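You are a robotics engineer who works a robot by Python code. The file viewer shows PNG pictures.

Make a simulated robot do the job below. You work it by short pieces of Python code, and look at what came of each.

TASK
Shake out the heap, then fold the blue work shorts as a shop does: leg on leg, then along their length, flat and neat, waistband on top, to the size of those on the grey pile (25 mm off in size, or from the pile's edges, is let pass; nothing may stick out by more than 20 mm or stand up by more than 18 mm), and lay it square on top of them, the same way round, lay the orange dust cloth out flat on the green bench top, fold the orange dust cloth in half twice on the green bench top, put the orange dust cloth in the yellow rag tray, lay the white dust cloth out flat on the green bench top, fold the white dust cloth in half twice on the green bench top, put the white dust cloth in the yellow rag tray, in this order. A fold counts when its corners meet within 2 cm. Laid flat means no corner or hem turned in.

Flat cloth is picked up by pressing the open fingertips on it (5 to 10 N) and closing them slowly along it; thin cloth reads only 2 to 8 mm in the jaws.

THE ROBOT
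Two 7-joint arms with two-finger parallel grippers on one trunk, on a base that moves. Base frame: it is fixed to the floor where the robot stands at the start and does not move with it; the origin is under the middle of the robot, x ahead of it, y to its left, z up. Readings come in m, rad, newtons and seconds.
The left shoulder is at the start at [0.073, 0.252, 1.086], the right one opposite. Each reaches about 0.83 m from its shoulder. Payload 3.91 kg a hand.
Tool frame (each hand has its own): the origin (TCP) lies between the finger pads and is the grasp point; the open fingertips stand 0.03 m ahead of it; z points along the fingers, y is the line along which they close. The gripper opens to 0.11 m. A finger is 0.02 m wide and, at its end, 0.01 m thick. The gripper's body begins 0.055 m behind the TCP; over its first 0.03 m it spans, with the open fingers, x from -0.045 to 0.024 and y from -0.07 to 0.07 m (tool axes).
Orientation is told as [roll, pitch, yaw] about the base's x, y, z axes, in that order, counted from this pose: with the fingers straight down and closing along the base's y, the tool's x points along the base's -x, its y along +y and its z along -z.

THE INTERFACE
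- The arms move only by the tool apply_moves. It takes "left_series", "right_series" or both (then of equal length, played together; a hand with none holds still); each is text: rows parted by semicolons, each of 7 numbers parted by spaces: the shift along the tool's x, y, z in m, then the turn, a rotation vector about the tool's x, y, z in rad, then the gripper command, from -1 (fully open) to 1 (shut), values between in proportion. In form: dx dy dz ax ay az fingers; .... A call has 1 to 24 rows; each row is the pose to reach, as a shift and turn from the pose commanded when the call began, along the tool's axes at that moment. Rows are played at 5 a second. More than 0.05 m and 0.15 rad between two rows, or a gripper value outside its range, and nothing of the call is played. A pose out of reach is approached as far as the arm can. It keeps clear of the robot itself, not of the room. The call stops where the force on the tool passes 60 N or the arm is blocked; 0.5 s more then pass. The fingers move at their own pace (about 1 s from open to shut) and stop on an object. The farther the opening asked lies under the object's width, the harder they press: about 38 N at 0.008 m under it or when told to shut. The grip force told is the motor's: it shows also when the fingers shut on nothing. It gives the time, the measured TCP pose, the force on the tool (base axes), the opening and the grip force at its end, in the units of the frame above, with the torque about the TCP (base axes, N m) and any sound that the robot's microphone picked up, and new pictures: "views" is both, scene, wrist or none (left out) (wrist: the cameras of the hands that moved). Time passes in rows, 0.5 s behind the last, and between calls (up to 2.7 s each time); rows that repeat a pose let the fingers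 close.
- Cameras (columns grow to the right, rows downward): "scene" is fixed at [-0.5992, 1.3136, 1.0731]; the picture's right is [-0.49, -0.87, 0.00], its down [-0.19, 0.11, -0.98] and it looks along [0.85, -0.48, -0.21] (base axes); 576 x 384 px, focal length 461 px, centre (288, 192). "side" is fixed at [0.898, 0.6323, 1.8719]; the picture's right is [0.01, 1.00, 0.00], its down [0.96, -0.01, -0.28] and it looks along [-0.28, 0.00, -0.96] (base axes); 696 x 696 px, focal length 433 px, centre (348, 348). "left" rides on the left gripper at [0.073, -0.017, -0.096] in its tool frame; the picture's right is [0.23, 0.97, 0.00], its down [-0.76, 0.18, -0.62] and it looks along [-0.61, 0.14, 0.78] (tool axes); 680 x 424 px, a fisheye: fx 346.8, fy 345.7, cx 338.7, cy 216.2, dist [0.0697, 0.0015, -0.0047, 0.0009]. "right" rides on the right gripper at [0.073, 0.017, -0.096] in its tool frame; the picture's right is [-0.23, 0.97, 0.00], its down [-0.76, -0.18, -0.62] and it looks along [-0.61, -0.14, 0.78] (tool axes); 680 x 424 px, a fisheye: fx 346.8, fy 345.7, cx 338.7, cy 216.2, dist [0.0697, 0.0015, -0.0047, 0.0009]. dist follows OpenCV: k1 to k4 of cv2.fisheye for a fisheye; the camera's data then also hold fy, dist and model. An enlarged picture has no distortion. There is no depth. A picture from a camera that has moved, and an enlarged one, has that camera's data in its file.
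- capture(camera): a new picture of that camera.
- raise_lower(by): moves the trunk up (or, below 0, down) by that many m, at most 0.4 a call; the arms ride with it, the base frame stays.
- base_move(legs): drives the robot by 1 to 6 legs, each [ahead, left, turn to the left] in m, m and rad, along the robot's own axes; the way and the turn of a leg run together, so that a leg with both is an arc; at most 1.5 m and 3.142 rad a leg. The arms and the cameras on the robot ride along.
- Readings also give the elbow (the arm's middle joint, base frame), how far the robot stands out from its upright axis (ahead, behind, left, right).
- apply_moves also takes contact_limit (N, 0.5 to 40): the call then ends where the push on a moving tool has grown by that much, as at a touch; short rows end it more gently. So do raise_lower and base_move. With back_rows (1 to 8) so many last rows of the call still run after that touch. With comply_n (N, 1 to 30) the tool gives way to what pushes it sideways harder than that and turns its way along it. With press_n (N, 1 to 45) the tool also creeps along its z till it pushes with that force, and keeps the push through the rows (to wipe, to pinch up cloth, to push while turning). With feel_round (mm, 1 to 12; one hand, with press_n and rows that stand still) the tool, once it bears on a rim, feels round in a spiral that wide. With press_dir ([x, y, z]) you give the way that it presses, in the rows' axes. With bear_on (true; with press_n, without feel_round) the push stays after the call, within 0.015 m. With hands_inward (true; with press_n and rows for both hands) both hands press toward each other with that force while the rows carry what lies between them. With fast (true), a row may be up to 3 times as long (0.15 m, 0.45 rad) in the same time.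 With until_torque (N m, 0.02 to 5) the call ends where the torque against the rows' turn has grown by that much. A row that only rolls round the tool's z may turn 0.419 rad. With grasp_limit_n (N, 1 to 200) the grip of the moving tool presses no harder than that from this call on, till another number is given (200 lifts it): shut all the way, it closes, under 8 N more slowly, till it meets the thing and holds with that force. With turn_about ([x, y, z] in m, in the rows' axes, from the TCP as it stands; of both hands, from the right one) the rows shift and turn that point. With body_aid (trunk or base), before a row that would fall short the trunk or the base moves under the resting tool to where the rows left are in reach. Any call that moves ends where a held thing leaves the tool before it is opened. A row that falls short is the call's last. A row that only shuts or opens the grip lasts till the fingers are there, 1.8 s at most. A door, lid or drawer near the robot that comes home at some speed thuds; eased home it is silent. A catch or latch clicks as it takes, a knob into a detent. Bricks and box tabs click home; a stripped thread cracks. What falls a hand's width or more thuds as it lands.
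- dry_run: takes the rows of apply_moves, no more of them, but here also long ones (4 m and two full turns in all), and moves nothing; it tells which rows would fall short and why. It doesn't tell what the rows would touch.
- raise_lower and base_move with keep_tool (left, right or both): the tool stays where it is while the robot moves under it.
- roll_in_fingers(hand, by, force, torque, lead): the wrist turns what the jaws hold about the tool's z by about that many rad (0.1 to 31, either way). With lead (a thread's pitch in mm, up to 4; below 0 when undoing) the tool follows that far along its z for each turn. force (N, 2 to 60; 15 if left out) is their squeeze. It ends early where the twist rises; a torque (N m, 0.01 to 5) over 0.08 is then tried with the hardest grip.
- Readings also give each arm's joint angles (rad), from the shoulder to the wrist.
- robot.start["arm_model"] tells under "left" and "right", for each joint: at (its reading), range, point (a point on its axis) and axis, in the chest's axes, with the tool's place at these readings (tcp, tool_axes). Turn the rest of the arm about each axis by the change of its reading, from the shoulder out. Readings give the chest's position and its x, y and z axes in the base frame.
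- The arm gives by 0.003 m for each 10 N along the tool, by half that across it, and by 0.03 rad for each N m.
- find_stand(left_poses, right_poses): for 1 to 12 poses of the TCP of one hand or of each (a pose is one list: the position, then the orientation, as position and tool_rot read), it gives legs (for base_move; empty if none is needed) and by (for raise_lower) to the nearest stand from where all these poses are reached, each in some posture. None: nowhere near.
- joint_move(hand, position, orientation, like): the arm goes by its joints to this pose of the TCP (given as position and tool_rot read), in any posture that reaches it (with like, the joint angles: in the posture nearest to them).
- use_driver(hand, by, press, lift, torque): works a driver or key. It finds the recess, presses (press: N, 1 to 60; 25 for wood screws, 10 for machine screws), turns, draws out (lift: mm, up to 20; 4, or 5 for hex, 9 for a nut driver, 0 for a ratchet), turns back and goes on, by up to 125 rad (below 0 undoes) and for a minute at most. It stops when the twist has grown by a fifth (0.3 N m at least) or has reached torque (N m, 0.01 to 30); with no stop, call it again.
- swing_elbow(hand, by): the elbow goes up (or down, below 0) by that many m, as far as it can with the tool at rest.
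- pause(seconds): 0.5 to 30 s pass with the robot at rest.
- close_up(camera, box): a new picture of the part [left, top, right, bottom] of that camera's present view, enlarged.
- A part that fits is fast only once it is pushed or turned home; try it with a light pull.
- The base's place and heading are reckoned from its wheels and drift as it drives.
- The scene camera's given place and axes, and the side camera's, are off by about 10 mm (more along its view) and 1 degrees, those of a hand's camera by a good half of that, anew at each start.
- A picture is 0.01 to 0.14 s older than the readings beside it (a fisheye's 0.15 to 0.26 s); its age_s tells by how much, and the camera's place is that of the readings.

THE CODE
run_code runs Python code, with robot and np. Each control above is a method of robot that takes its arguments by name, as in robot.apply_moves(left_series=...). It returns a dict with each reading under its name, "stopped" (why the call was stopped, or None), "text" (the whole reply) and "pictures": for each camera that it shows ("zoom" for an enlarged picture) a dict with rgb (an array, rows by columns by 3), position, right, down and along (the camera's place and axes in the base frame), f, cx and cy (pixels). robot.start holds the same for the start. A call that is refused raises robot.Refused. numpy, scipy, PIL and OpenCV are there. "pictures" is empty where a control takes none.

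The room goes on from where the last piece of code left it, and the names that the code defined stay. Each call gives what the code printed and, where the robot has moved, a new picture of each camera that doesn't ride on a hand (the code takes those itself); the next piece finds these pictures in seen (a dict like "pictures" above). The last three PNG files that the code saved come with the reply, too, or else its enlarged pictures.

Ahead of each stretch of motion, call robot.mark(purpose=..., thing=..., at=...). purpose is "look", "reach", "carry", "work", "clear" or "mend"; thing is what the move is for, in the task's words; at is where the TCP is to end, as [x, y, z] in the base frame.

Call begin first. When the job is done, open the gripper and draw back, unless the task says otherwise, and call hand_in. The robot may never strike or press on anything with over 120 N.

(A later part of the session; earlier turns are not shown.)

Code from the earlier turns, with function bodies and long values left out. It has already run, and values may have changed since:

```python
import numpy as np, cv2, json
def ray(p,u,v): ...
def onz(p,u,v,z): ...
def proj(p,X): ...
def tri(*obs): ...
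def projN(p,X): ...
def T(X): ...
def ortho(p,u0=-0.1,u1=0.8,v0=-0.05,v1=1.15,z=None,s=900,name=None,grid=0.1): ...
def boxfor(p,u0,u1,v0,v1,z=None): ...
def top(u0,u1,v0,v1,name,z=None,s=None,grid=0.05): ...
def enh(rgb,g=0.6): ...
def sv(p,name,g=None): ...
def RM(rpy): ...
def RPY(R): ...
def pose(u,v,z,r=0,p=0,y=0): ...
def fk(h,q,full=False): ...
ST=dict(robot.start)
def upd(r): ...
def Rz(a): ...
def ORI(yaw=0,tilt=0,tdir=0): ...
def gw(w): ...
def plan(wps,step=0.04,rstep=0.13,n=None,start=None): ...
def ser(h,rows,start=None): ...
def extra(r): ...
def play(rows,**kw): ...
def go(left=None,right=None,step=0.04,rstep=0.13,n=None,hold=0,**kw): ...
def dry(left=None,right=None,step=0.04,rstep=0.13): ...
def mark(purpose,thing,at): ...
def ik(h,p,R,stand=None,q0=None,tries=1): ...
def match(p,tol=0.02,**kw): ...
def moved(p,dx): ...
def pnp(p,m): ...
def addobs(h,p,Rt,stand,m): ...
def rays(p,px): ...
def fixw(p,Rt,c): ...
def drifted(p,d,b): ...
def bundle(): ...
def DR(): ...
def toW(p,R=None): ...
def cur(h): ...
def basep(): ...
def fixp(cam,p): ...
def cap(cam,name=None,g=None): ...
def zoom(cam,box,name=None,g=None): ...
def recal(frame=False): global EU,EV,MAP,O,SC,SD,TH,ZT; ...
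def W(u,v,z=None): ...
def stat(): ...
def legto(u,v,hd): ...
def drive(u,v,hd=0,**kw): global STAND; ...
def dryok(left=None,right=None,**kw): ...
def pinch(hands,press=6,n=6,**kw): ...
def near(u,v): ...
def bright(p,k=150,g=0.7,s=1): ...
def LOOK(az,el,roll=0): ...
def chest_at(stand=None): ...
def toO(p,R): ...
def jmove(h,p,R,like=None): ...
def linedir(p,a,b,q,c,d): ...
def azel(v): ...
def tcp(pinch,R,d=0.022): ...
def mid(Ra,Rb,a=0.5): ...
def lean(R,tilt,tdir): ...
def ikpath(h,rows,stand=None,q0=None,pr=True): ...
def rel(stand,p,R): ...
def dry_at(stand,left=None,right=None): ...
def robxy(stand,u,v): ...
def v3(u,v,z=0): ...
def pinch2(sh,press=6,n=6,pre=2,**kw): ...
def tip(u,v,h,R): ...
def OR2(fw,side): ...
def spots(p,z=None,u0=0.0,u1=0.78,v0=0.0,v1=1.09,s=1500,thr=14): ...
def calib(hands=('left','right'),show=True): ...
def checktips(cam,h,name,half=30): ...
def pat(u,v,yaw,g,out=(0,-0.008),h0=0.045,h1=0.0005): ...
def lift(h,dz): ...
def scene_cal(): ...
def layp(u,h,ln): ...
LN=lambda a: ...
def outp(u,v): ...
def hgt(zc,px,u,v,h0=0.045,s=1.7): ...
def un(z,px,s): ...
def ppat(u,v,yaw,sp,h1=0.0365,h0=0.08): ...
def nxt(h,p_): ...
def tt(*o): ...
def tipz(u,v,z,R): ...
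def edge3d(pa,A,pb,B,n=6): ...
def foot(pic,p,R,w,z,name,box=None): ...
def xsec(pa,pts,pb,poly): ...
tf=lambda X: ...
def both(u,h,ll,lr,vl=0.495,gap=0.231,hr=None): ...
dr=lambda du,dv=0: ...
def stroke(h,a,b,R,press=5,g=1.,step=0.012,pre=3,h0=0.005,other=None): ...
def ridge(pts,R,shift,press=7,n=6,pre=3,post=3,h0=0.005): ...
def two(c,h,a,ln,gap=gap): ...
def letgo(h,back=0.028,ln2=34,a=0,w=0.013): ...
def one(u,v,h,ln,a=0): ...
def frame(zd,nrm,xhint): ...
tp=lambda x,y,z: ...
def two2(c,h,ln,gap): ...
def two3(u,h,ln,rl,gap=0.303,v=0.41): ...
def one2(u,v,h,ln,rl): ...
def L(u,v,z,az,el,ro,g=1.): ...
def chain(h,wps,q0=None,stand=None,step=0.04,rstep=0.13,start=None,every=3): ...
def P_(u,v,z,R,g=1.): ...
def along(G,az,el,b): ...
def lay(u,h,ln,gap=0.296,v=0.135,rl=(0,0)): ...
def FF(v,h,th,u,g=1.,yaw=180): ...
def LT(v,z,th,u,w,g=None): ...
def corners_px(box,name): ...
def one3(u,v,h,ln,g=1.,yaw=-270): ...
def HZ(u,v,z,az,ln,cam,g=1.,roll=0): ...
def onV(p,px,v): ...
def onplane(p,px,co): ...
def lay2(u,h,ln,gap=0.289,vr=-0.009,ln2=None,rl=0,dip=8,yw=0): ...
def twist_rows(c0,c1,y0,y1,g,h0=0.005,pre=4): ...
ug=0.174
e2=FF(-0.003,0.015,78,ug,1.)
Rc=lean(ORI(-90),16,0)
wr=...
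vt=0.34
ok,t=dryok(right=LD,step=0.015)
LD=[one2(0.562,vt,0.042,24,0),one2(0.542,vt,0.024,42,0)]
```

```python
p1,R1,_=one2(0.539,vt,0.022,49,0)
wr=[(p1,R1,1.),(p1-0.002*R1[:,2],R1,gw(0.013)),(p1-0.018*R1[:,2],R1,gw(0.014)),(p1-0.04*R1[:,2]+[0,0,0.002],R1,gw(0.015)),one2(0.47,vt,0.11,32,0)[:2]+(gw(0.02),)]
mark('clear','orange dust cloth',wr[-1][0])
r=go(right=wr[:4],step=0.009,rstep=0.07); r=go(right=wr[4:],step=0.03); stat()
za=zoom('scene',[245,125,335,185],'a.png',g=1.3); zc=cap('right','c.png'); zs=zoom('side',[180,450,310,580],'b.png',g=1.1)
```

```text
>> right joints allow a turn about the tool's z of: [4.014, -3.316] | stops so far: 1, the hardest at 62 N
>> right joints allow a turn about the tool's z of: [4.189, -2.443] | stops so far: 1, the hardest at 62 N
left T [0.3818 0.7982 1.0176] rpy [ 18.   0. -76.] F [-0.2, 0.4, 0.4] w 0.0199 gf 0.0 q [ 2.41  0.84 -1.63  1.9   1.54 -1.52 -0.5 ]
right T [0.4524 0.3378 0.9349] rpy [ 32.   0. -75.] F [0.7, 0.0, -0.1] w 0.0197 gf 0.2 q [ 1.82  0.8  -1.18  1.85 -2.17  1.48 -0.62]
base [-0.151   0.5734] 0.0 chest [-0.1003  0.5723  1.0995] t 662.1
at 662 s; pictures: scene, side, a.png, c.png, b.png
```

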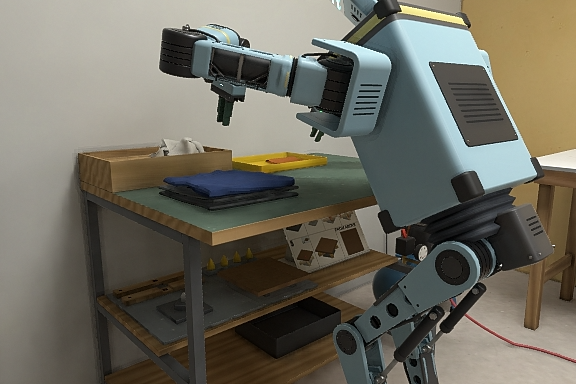

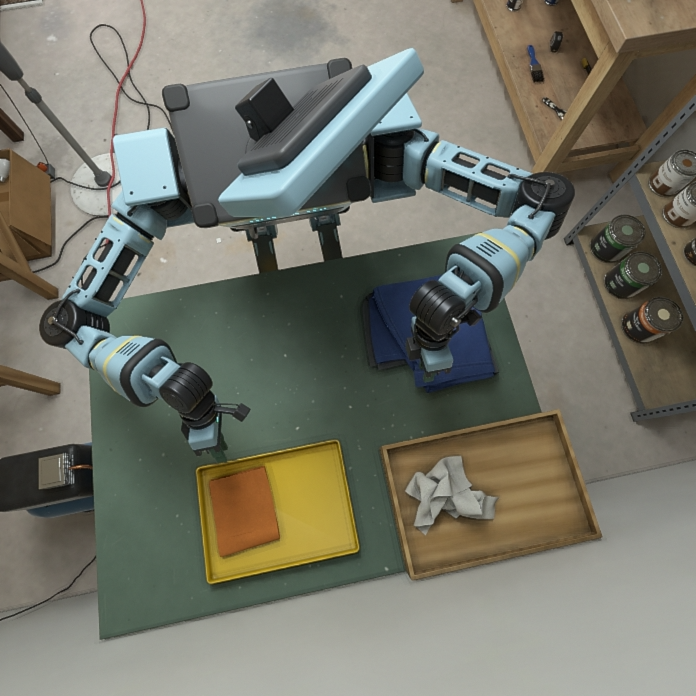

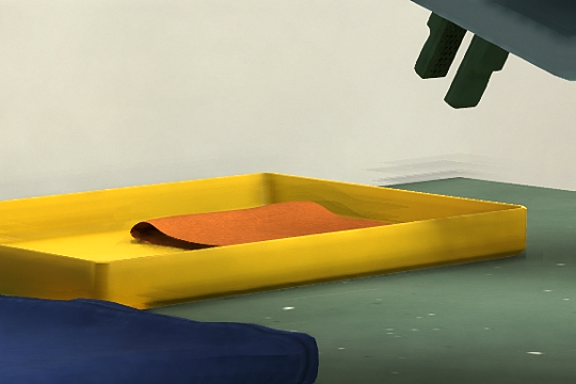

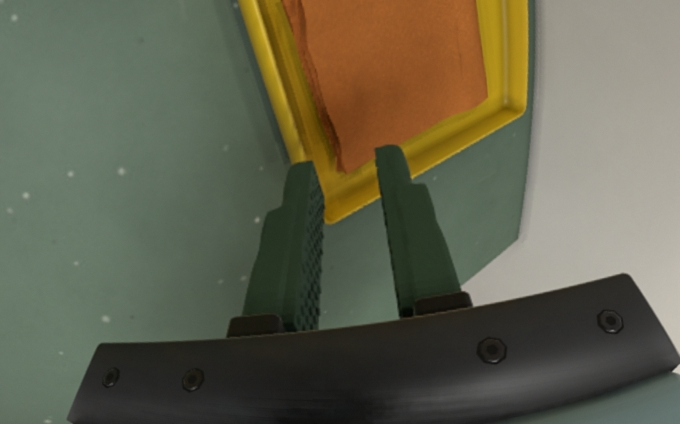

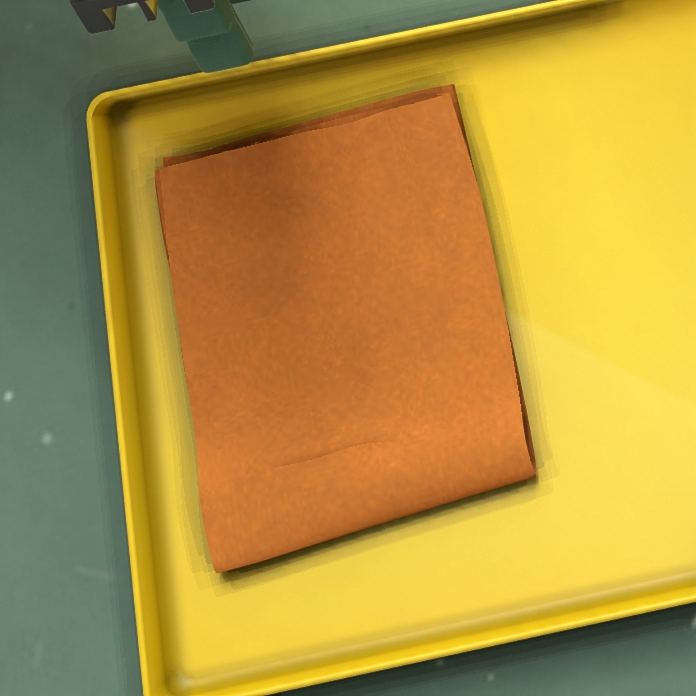

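```python
zc=zoom('right',[300,110,380,190],'c.png',g=1.2)
ws=zoom('side',[395,440,505,545],'b.png'); wl_=zoom('left',[455,15,635,195],'a.png')
```

```text
at 662 s; pictures: c.png, b.png, a.png
```

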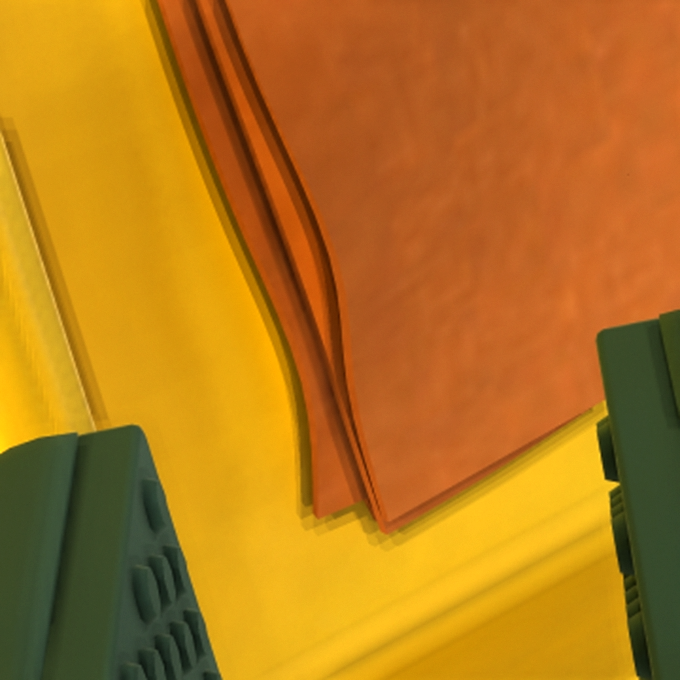

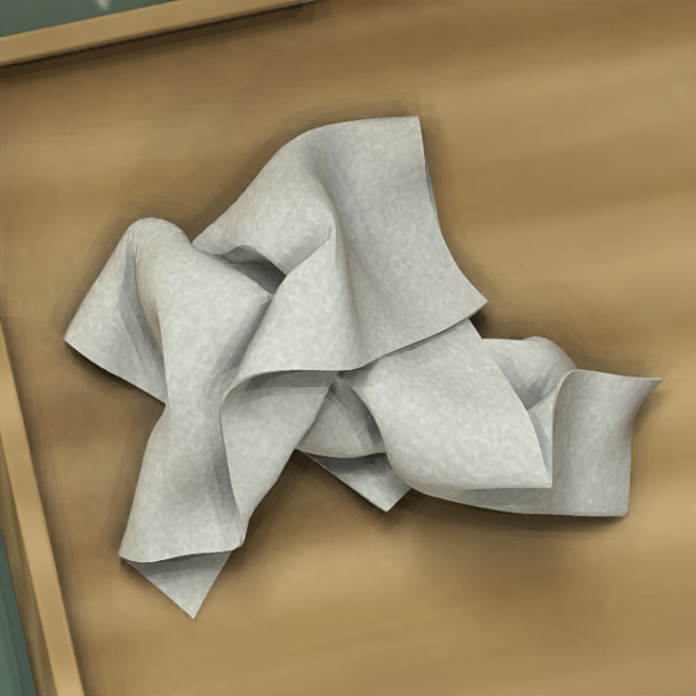

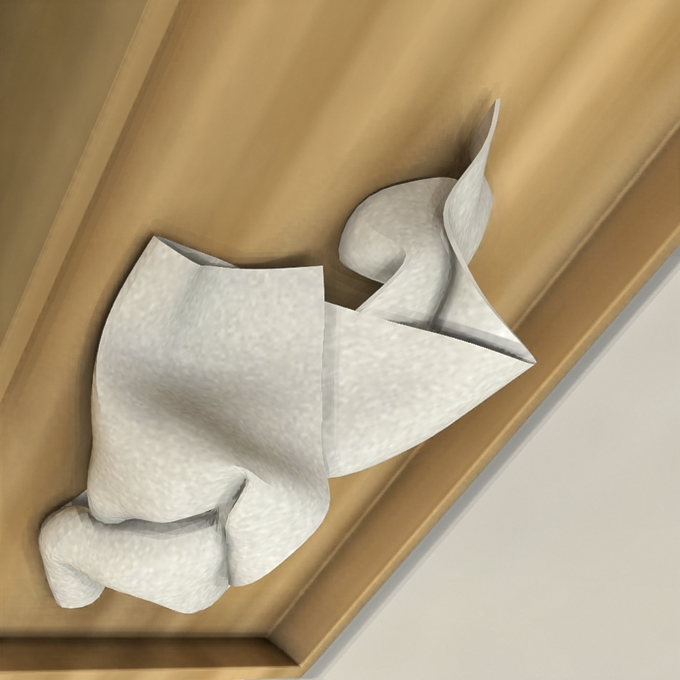

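```python
wa_=zoom('scene',[148,125,212,168],'c.png')
print('A',tt((ws,487,302),(wl_,322,266)),'B',tt((ws,661,379),(wl_,498,100)),'f1',tt((ws,418,117),(wl_,155,236)),'f2',tt((ws,551,486),(wl_,535,362)))
print('A hem 1'); xsec(ws,[(487,302),(465,275),(445,245),(435,215),(427,170),(418,117)],wl_,[(322,266),(270,268),(230,267),(200,265),(178,250),(155,236)])
print('A hem 2'); xsec(ws,[(487,302),(468,318),(430,336),(385,354),(360,369),(320,371),(280,371)],wl_,[(322,266),(324,330),(323,420),(329,480),(325,510),(300,550),(255,580)])
print('B hem'); xsec(ws,[(661,379),(630,376),(600,372),(575,370),(560,385),(553,420),(551,486)],wl_,[(498,100),(490,135),(470,175),(450,200),(445,225),(470,275),(505,325),(535,362)])
```

```text
A (array([0.6345, 0.8592, 0.8798]), array([0.0002, 0.0002])) B (array([0.6711, 0.9125, 0.8743]), array([0.0004, 0.0004])) f1 (array([0.5699, 0.8547, 0.8696]), array([0.0001, 0.0001])) f2 (array([0.6896, 0.8517, 0.9274]), array([0.0003, 0.0003]))
A hem 1
(487, 302) [0.635 0.859 0.88 ] 1.5
(465, 275) [0.625 0.856 0.875] 0.5
(445, 245) [0.614 0.853 0.87 ] 0.3
(435, 215) [0.604 0.852 0.871] 0.5
(427, 170) [0.588 0.851 0.878] 0.2
(418, 117) [0.57  0.854 0.872] 0.1
A hem 2
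(487, 302) [0.635 0.859 0.88 ] 1.5
(468, 318) [0.638 0.85  0.884] 0.8
(430, 336) [0.64  0.833 0.898] 0.1
(385, 354) [0.641 0.812 0.915] 0.4
(360, 369) [0.643 0.801 0.924] 0.4
(320, 371) [0.641 0.787 0.931] 0.8
(280, 371) [0.638 0.774 0.93 ] 0.9
B hem
(661, 379) [0.671 0.913 0.874] 3.9
(630, 376) [0.667 0.9   0.882] 0.7
(600, 372) [0.664 0.889 0.886] 0.3
(575, 370) [0.661 0.88  0.89 ] 0.3
(560, 385) [0.663 0.87  0.904] 0.5
(553, 420) [0.672 0.861 0.916] 0.4
(551, 486) [0.69  0.853 0.922] 0.2
at 662 s; pictures: c.png
```

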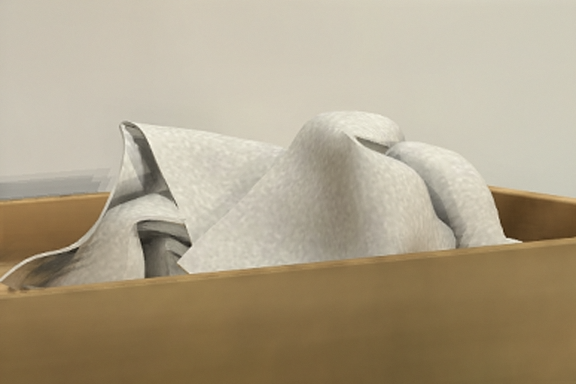

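```python
wb=zoom('side',[465,485,505,525],'b.png'); wl2=zoom('left',[555,20,625,110],'a.png'); wc=zoom('scene',[140,140,176,164],'c.png')
```

```text
at 662 s; pictures: b.png, a.png, c.png
```

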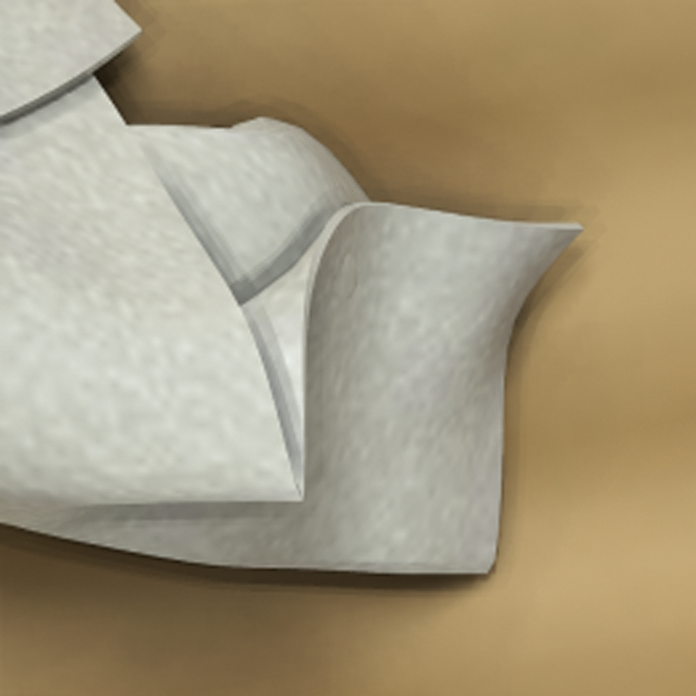

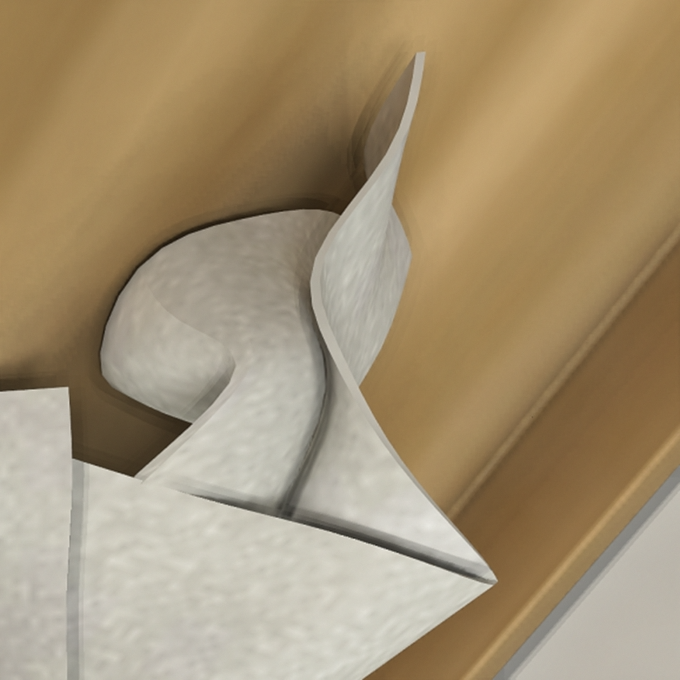

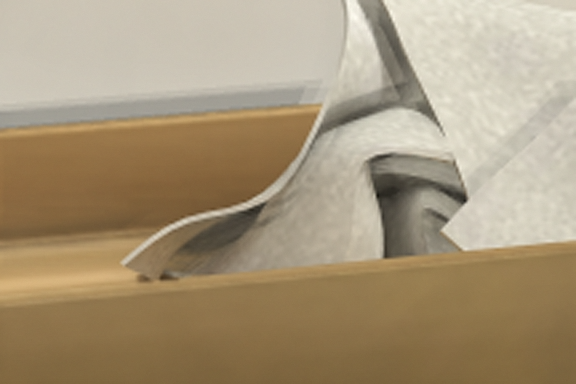

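```python
print(tt((ws,333,232),(wl_,243,475)), tt((ws,300,371),(wa_,345,112)))
xsec(ws,[(345,300),(320,300),(300,320),(340,340)],wa_,[(290,145),(305,122),(325,113),(350,111),(380,117),(400,132)])
xsec(ws,[(200,300),(200,350),(230,300),(190,420)],wa_,[(385,152),(400,143),(425,144),(460,158),(485,185)])
Rg=ORI(0,22,0)
wl=[P_(0.52,0.795,0.985,ORI(-40,22,0),gw(0.045)),P_(0.603,0.793,0.955,Rg,gw(0.055)),P_(0.622,0.793,0.905,Rg,gw(0.055))]
chain('left',wl); print(dryok(left=wl)[1])
```

```text
(array([0.5993, 0.8028, 0.9245]), array([0.0007, 0.0007])) (array([0.6391, 0.7798, 0.9315]), array([0.0006, 0.0006]))
(345, 300) [0.621 0.8   0.933] 0.3
(320, 300) [0.619 0.792 0.933] 0.5
(300, 320) [0.624 0.784 0.933] 0.3
(340, 340) [0.633 0.796 0.931] 0.3
(200, 300) [0.612 0.756 0.918] 0.3
(200, 350) [0.628 0.752 0.918] 0.3
(230, 300) [0.614 0.765 0.92 ] 0.6
(190, 420) [0.649 0.744 0.916] 0.4
0 [0.41 0.8  0.99] 0.0 [ 2.4   0.81 -1.63  1.83  1.53 -1.5  -0.42] [0.16 1.04 1.16]
3 [0.47 0.8  0.99] 0.0 [ 2.36  0.71 -1.63  1.61  1.5  -1.45 -0.17] [0.18 1.02 1.16]
6 [0.52 0.8  0.99] 0.0 [ 2.33  0.61 -1.63  1.39  1.47 -1.4   0.09] [0.2  0.99 1.15]
9 [0.57 0.79 0.98] 0.0 [ 2.29  0.48 -1.62  1.12  1.47 -1.36  0.33] [0.22 0.95 1.14]
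12 [0.61 0.79 0.95] 0.0 [ 2.22  0.33 -1.61  0.8   1.47 -1.3   0.49] [0.24 0.9  1.13]
13 [0.62 0.79 0.91] 0.0 [ 2.15  0.27 -1.61  0.68  1.47 -1.23  0.43] [0.24 0.89 1.1 ]
worst 0
every row is in reach
at 662 s; pictures: scene, side
```

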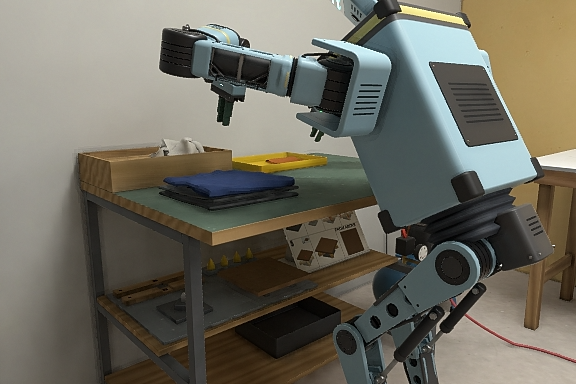

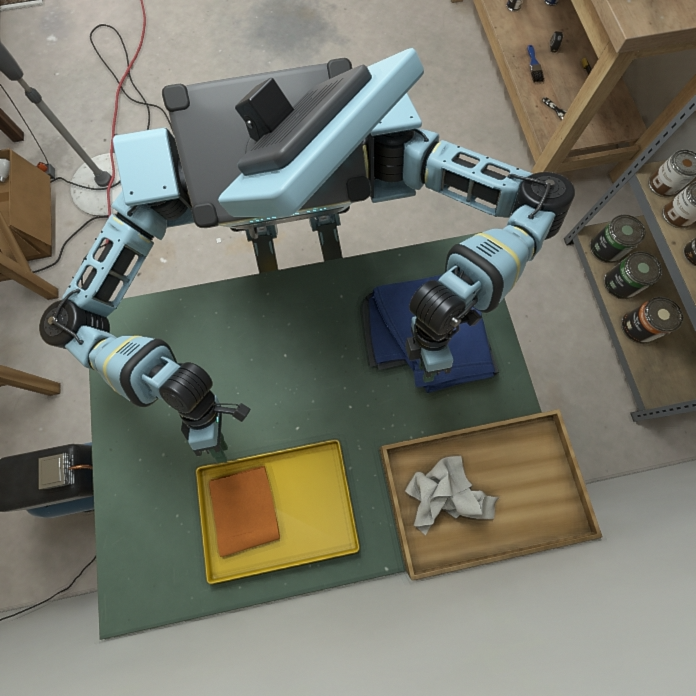

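```python
wl=[P_(0.52,0.795,0.985,ORI(-40,22,0),gw(0.042)),P_(0.603,0.792,0.955,Rg,gw(0.05)),P_(0.622,0.792,0.905,Rg,gw(0.05))]
mark('reach','white dust cloth',wl[-1][0])
r=go(left=wl,step=0.026,rstep=0.12)
e=(wl[-1][0],Rg,1.); r=play({'left':[e,e]}); print(ST['left_gripper_width'],ST['left_grasp_force'])
wl=[P_(0.61,0.79,1.03,ORI(-10,32,0)),P_(0.56,0.76,1.19,ORI(-40,48,-8)),P_(0.50,0.63,1.29,ORI(-75,58,-20))]
ok,t=dryok(left=wl); print(t)
if ok and ST['left_gripper_width']>0.0012:
    mark('carry','white dust cloth',wl[-1][0])
    r=go(left=wl,step=0.035,rstep=0.12)
stat()
za=zoom('scene',[170,20,350,190],'a.png'); zs=zoom('side',[270,400,450,580],'b.png')
```

```text
>> left joints allow a turn about the tool's z of: [3.316, -2.443] | stops so far: 1, the hardest at 62 N
>> left joints allow a turn about the tool's z of: [3.316, -2.443] | stops so far: 1, the hardest at 62 N
0.0085 37.6
every row is in reach
>> left joints allow a turn about the tool's z of: [2.793, -3.316] | stops so far: 1, the hardest at 62 N
left T [0.4776 0.6377 1.3066] rpy [ 53. -29. -75.] F [-1.8, 0.1, 0.1] w 0.008 gf 34.8 q [ 2.69  0.4  -1.44  1.37  1.39 -1.23 -0.23]
right T [0.4523 0.3377 0.935 ] rpy [ 32.   0. -75.] F [-0.1, -0.8, -0.2] w 0.0197 gf 0.0 q [ 1.82  0.8  -1.17  1.85 -2.17  1.49 -0.62]
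base [-0.151   0.5734] 0.0 chest [-0.0984  0.5723  1.0977] t 670.5
at 672 s; pictures: scene, side, a.png, b.png
```

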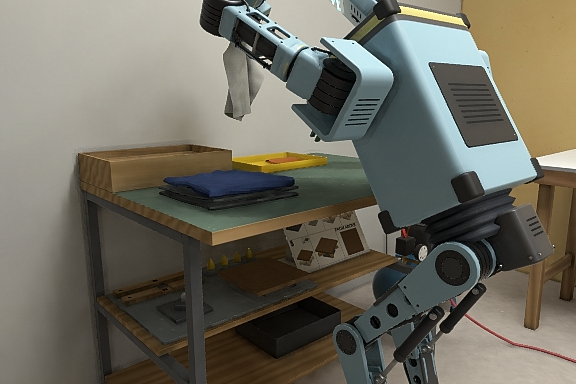

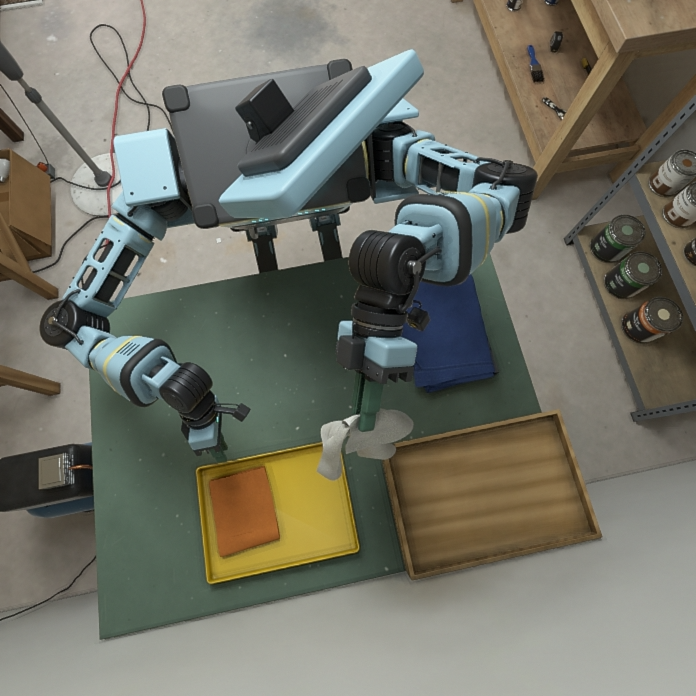

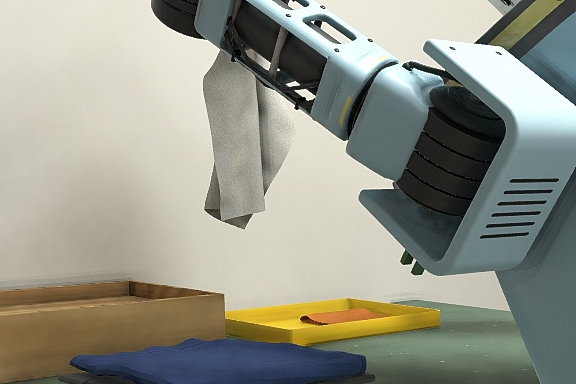

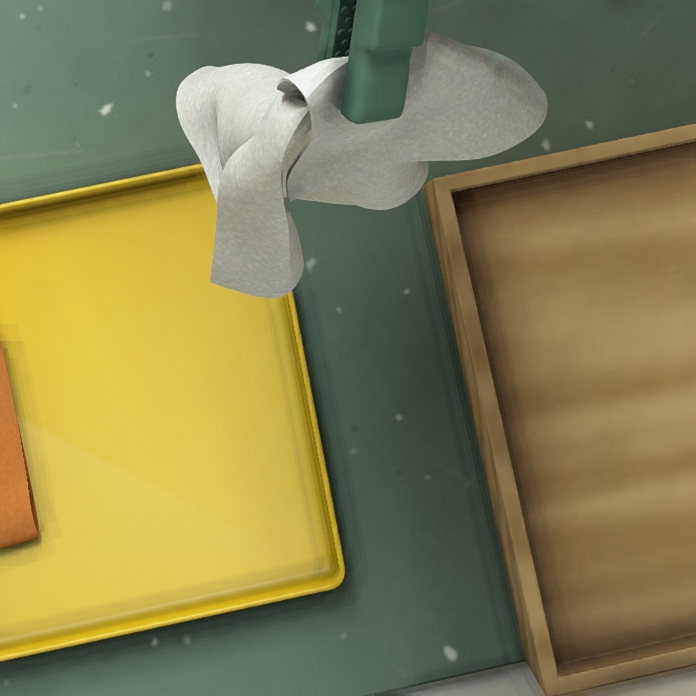

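```python
mark('carry','white dust cloth',W(0.30,0.44,1.306))
r=drive(-0.333,0.375,0); calib(); r=upd(robot.pause(seconds=1.0)); stat()
za=zoom('scene',[280,15,400,135],'a.png'); zs=zoom('side',[160,310,300,440],'b.png'); zl=cap('left','c.png')
```

```text
>> stops so far: 1, the hardest at 62 N
left few spots
right spots 15 matched 7 shift [-0.015  0.003] 0.0
drift [-0.0064  0.0124 -0.0597] zt 0.7996
left T [0.2958 0.4375 1.3064] rpy [ 53. -29. -75.] F [-0.8, 0.1, -0.5] w 0.008 gf 35.8 q [ 2.69  0.4  -1.44  1.37  1.39 -1.23 -0.22]
right T [0.2677 0.1381 0.9345] rpy [ 32.   0. -75.] F [0.4, -0.1, -0.7] w 0.0197 gf 0.0 q [ 1.82  0.8  -1.17  1.85 -2.17  1.49 -0.62]
base [-0.334   0.3775] -0.2 chest [-0.2813  0.3746  1.097 ] t 681.5
at 681 s; pictures: scene, side, a.png, b.png, c.png
```

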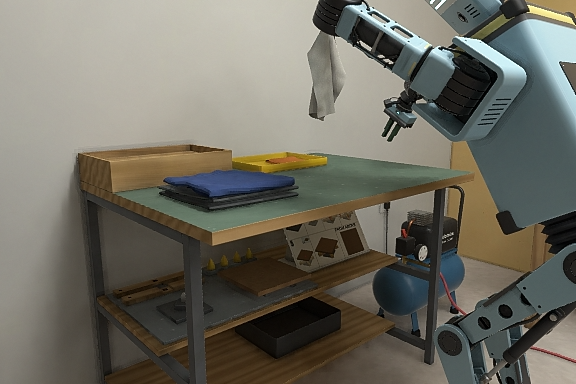

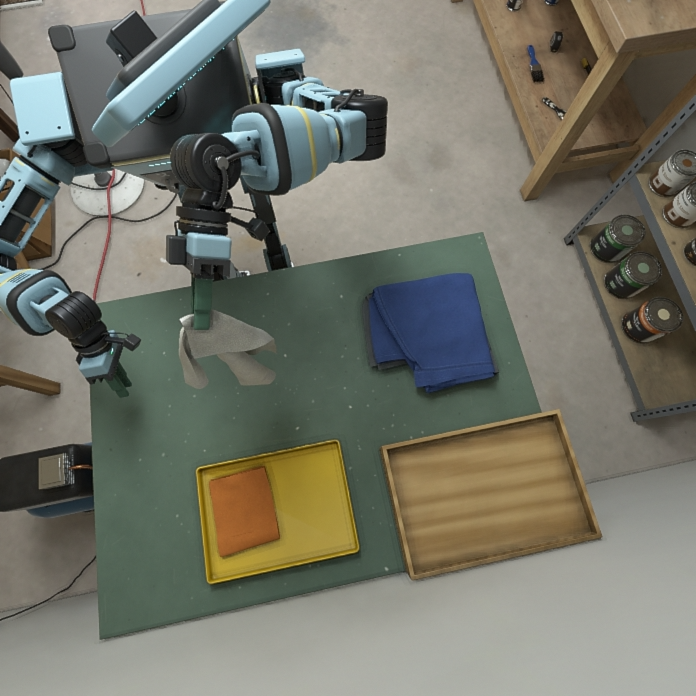

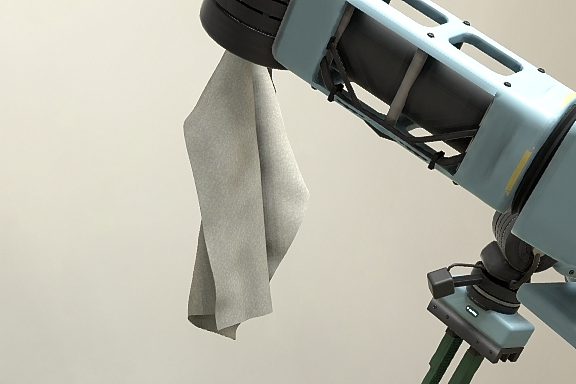

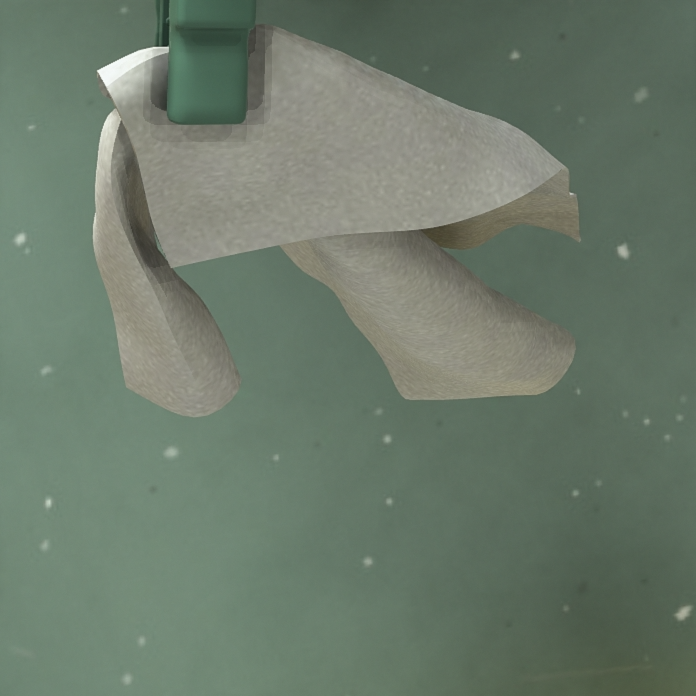

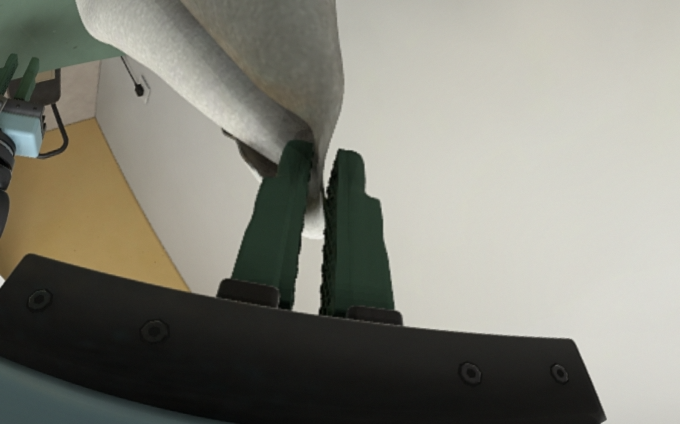

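```python
def epi(pa,pt,pb,zs_=(1.25,1.2,1.15,1.1,1.05,1.0,0.97)):
    print(pt,[(z,np.round(T(onz(pa,*pt,z))[:2],3).tolist(),np.round(projN(pb,onz(pa,*pt,z))).tolist()) for z in zs_])
for pt in ((173,267),(127,387),(580,240),(405,398),(568,170)): epi(zs,pt,za)
zr=cap('right','c.png'); za2=zoom('scene',[298,85,352,125],'a.png')
```

```text
(173, 267) [(1.25, [0.351, 0.406], [238.0, 82.0]), (1.2, [0.335, 0.391], [259.0, 132.0]), (1.15, [0.318, 0.375], [279.0, 181.0]), (1.1, [0.302, 0.359], [300.0, 229.0]), (1.05, [0.286, 0.344], [320.0, 277.0]), (1.0, [0.269, 0.328], [340.0, 324.0]), (0.97, [0.26, 0.319], [352.0, 352.0])]
(127, 387) [(1.25, [0.385, 0.389], [226.0, 86.0]), (1.2, [0.371, 0.372], [245.0, 135.0]), (1.15, [0.358, 0.355], [265.0, 183.0]), (1.1, [0.344, 0.338], [284.0, 230.0]), (1.05, [0.331, 0.321], [303.0, 276.0]), (1.0, [0.317, 0.304], [321.0, 322.0]), (0.97, [0.309, 0.294], [332.0, 349.0])]
(580, 240) [(1.25, [0.366, 0.528], [142.0, 75.0]), (1.2, [0.351, 0.522], [156.0, 126.0]), (1.15, [0.336, 0.516], [171.0, 177.0]), (1.1, [0.321, 0.51], [185.0, 228.0]), (1.05, [0.306, 0.504], [200.0, 278.0]), (1.0, [0.291, 0.498], [214.0, 329.0]), (0.97, [0.282, 0.494], [222.0, 359.0])]
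(405, 398) [(1.25, [0.404, 0.47], [159.0, 82.0]), (1.2, [0.392, 0.459], [174.0, 132.0]), (1.15, [0.38, 0.449], [189.0, 181.0]), (1.1, [0.368, 0.438], [203.0, 229.0]), (1.05, [0.356, 0.427], [218.0, 277.0]), (1.0, [0.344, 0.417], [233.0, 325.0]), (0.97, [0.337, 0.411], [241.0, 353.0])]
(568, 170) [(1.25, [0.344, 0.527], [157.0, 72.0]), (1.2, [0.327, 0.521], [173.0, 124.0]), (1.15, [0.31, 0.515], [189.0, 176.0]), (1.1, [0.293, 0.509], [205.0, 227.0]), (1.05, [0.276, 0.503], [221.0, 279.0]), (1.0, [0.259, 0.498], [237.0, 330.0]), (0.97, [0.249, 0.494], [246.0, 361.0])]
at 681 s; pictures: c.png, a.png
```

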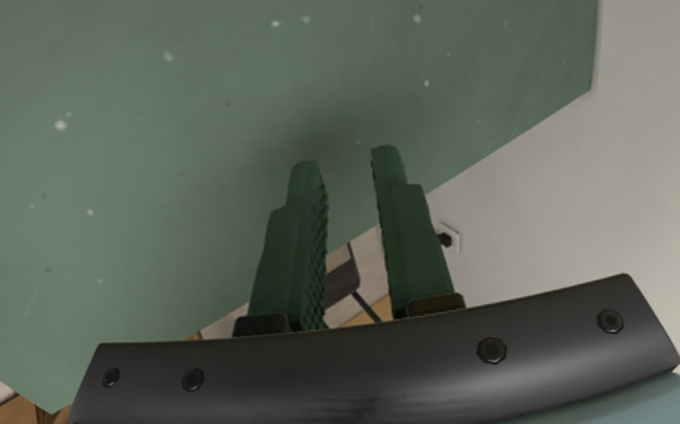

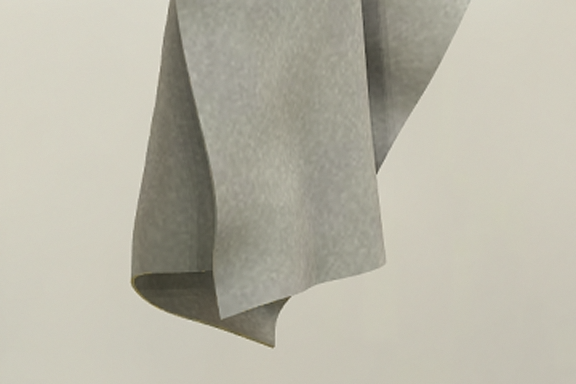

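```python
zs2=zoom('side',[225,355,285,395],'b.png')
print(tt((zs,405,398),(za2,274,348)),tt((zs,580,240),(za2,221,320)))
xsec(zs,[(405,398),(440,398),(480,397),(530,395),(560,380),(575,350)],za2,[(274,348),(240,333),(200,320),(165,310),(140,296),(132,280)])
xsec(za2,[(274,348),(275,325),(281,308),(290,297)],zs,[(405,398),(385,365),(360,330),(335,290),(300,265),(282,245)])
```

```text
(array([0.3408, 0.4142, 0.9841]), array([0.0009, 0.0009])) (array([0.2891, 0.4966, 0.9978]), array([0.0016, 0.0016]))
(405, 398) [0.34  0.414 0.985] 5.3
(440, 398) [0.344 0.429 0.989] 0.5
(480, 397) [0.348 0.446 0.995] 0.7
(530, 395) [0.353 0.468 1.003] 0.5
(560, 380) [0.351 0.482 1.009] 11.8
(575, 350) [0.34  0.49  1.009] 6.3
(274, 348) [0.341 0.415 0.984] 4.3
(275, 325) [0.341 0.415 0.992] 0.3
(281, 308) [0.339 0.414 0.998] 0.7
(290, 297) [0.335 0.413 1.002] 0.7
at 681 s; pictures: b.png
```

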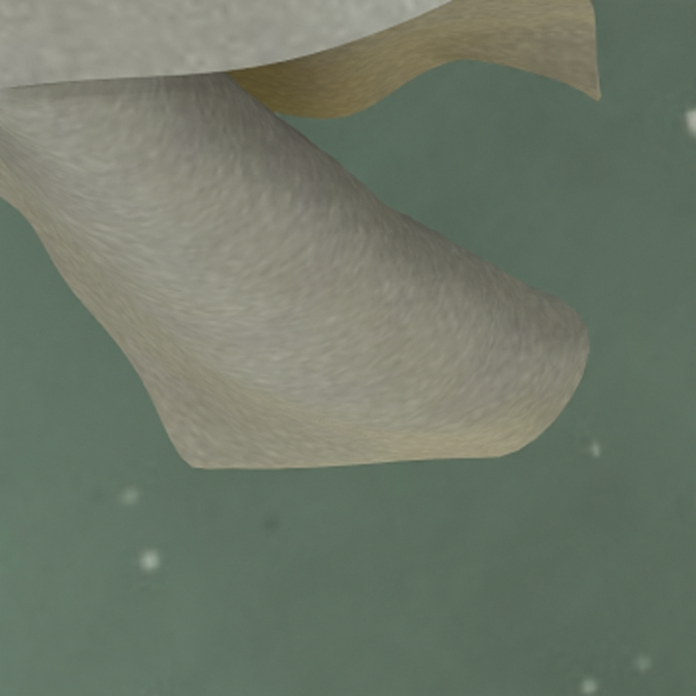

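```python
G=np.array([0.345,0.433,1.007]); az=78; el=8
wr=[P_(0.31,0.25,0.97,ORI(-95,55,55),gw(0.03)),L(*along(G,az,el,0.07),az,el,-180,gw(0.036))]
chain('right',wr+[L(*G,az,el,-180)]); ok,t=dryok(right=wr+[L(*G,az,el,-180)]); print(t)
if ok:
    mark('reach','white dust cloth',wr[-1][0])
    r=go(right=wr,step=0.03,rstep=0.12); stat()
    zr=zoom('right',[220,0,460,240],'c.png'); zs2=zoom('side',[195,340,285,405],'b.png'); za2=zoom('scene',[298,85,358,125],'a.png')
```

```text
0 [0.29 0.16 0.92] 0.0 [ 1.81  0.79 -1.12  1.83 -2.09  1.42 -0.62] [-0.02 -0.1   1.03]
3 [0.3  0.21 0.95] 0.0 [ 1.74  0.76 -0.98  1.75 -1.89  1.22 -0.65] [-0.02 -0.09  1.01]
6 [0.31 0.26 0.97] 0.0 [ 1.63  0.69 -0.85  1.66 -1.68  1.   -0.75] [-0.02 -0.07  0.98]
9 [0.32 0.3  0.98] 0.0 [ 1.51  0.56 -0.72  1.5  -1.38  0.92 -0.97] [-0.01 -0.04  0.94]
12 [0.33 0.34 0.99] 0.0 [ 1.42  0.35 -0.57  1.29 -1.13  0.94 -1.2 ] [-0.    0.02  0.9 ]
15 [0.34 0.43 1.01] 0.0 [ 1.49  0.1  -0.57  1.05 -1.09  0.91 -1.31] [0.02 0.1  0.91]
worst 0
every row is in reach
>> right joints allow a turn about the tool's z of: [5.236, -1.745] | stops so far: 1, the hardest at 62 N
left T [0.2958 0.4375 1.3063] rpy [ 53. -29. -75.] F [-0.3, 0.0, -0.4] w 0.008 gf 35.5 q [ 2.69  0.4  -1.44  1.37  1.39 -1.23 -0.22]
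right T [0.3235 0.336  0.9938] rpy [179.  82.  91.] F [-0.1, -0.6, -0.3] w 0.0358 gf 0.0 q [ 1.4   0.25 -0.53  1.19 -1.03  0.96 -1.3 ]
base [-0.334   0.3775] -0.2 chest [-0.2812  0.3747  1.097 ] t 685.2
at 685 s; pictures: scene, side, c.png, b.png, a.png
```

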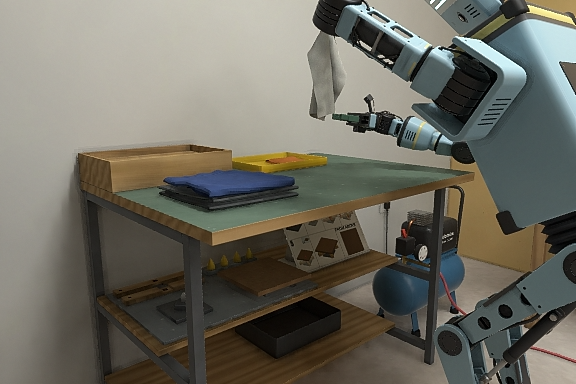

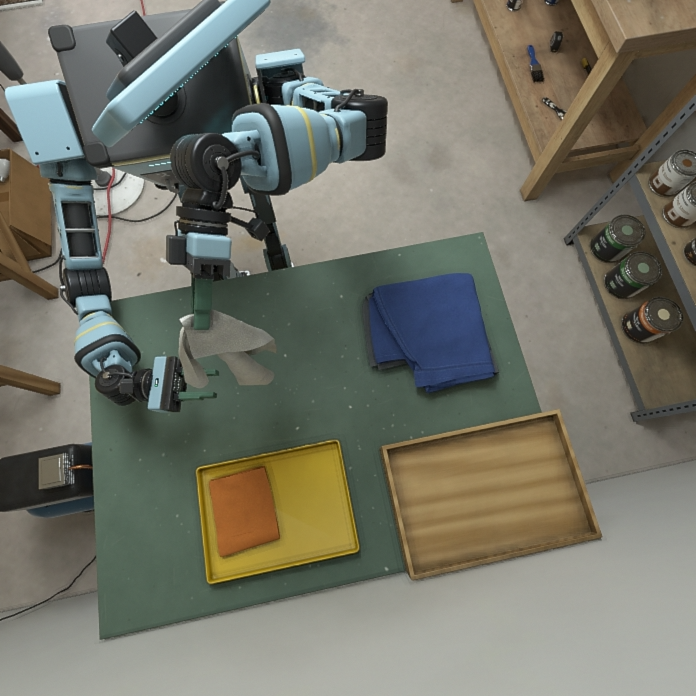

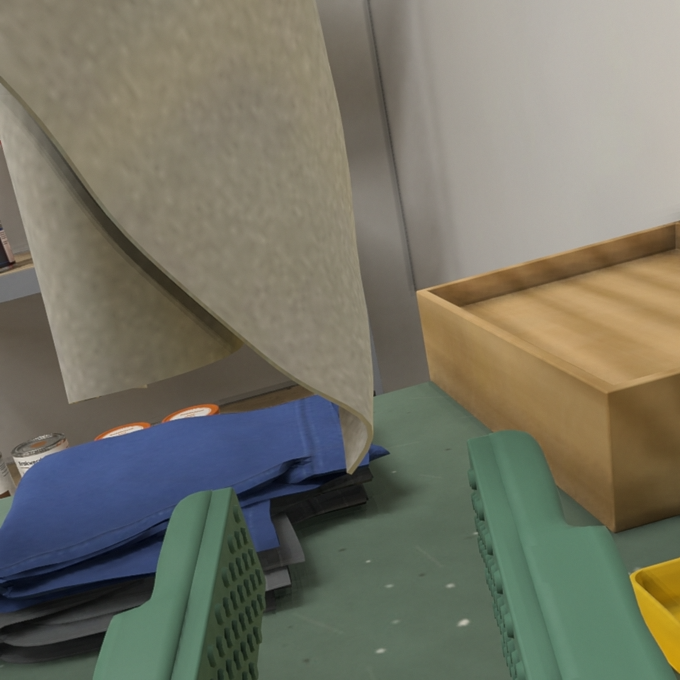

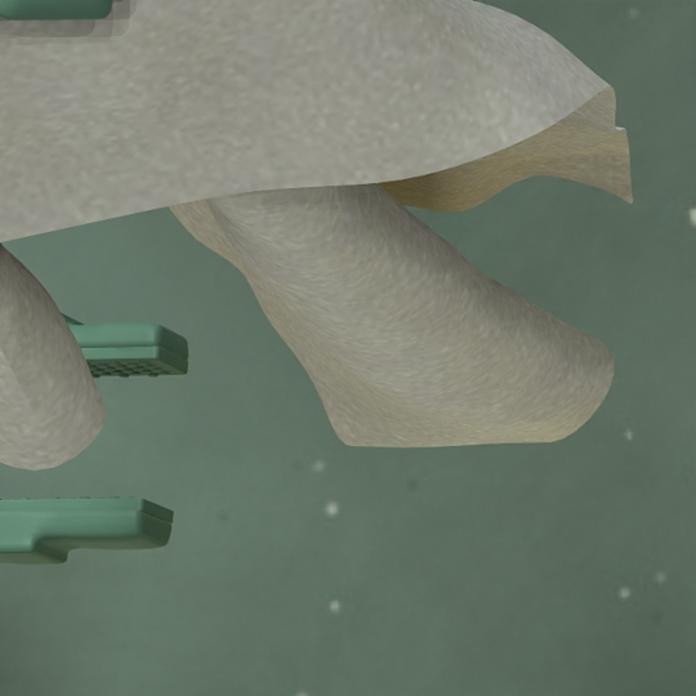

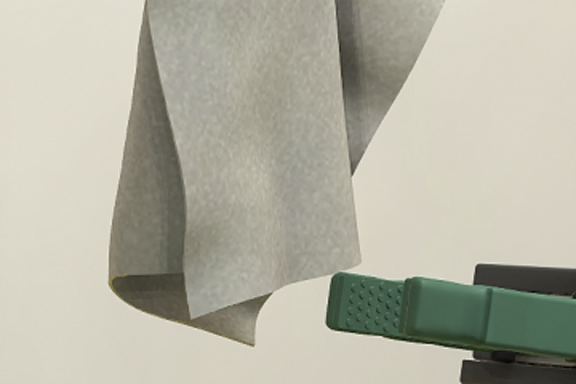

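```python
pR,RR=cur('right')
X,e=tri((zr,350,473),(za2,255,346),(zs2,347,445)); print(T(X),e,np.round((X-pR)@RR,4))
Hs=xsec(zr,[(368,440),(368,425),(355,411),(330,398),(300,384),(250,348),(200,306),(150,262)],zs2,[(347,445),(325,410),(305,365),(275,320),(245,275),(200,243),(170,207)])
print(np.round((Hs-pR)@RR,4))
```

```text
[0.3379 0.4114 0.9841] [0.002602700116041948, 0.0014956615893288196, 0.0019372721189921114] [-0.0204 -0.0016  0.0747]
(368, 440) [0.341 0.412 0.99 ] 0.9
(368, 425) [0.341 0.412 0.993] 0.3
(355, 411) [0.339 0.411 0.997] 0.8
(330, 398) [0.335 0.41  1.001] 0.4
(300, 384) [0.329 0.409 1.006] 1.1
(250, 348) [0.321 0.408 1.015] 0.3
(200, 306) [0.314 0.406 1.025] 0.4
(150, 262) [0.308 0.404 1.035] 0.9
[[-0.0147  0.0011  0.0763]
 [-0.0118  0.0017  0.0773]
 [-0.0078 -0.0003  0.0768]
 [-0.0032 -0.0046  0.0752]
 [ 0.0018 -0.0096  0.0734]
 [ 0.0116 -0.017   0.0722]
 [ 0.022  -0.0233  0.07  ]
 [ 0.0319 -0.029   0.0681]]
at 685 s; pictures: none, as the robot has not moved
```

```python
pg=pR+RR@np.array([-0.005,-0.003,0.070])
mark('reach','white dust cloth',pg)
rows=plan({'right':[(pg,RR,gw(0.036))]},0.016,0.1); rows['right']+=[(pg,RR,1.),(pg,RR,1.)]
r=play(rows); stat()
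zr=zoom('right',[220,20,460,260],'c.png'); za2=zoom('scene',[298,85,358,125],'a.png')
```

```text
>> right joints allow a turn about the tool's z of: [5.236, -1.745] | stops so far: 1, the hardest at 62 N
left T [0.2958 0.4375 1.3063] rpy [ 53. -29. -75.] F [0.2, 0.4, -0.1] w 0.008 gf 36.5 q [ 2.69  0.4  -1.44  1.37  1.39 -1.23 -0.22]
right T [0.3362 0.4051 0.9975] rpy [178.  82.  91.] F [0.2, -0.6, 0.6] w 0.0021 gf 38.0 q [ 1.48  0.1  -0.58  1.06 -1.07  0.9  -1.33]
base [-0.334   0.3775] -0.2 chest [-0.2813  0.3746  1.097 ] t 687.6
at 688 s; pictures: scene, side, c.png, a.png
```

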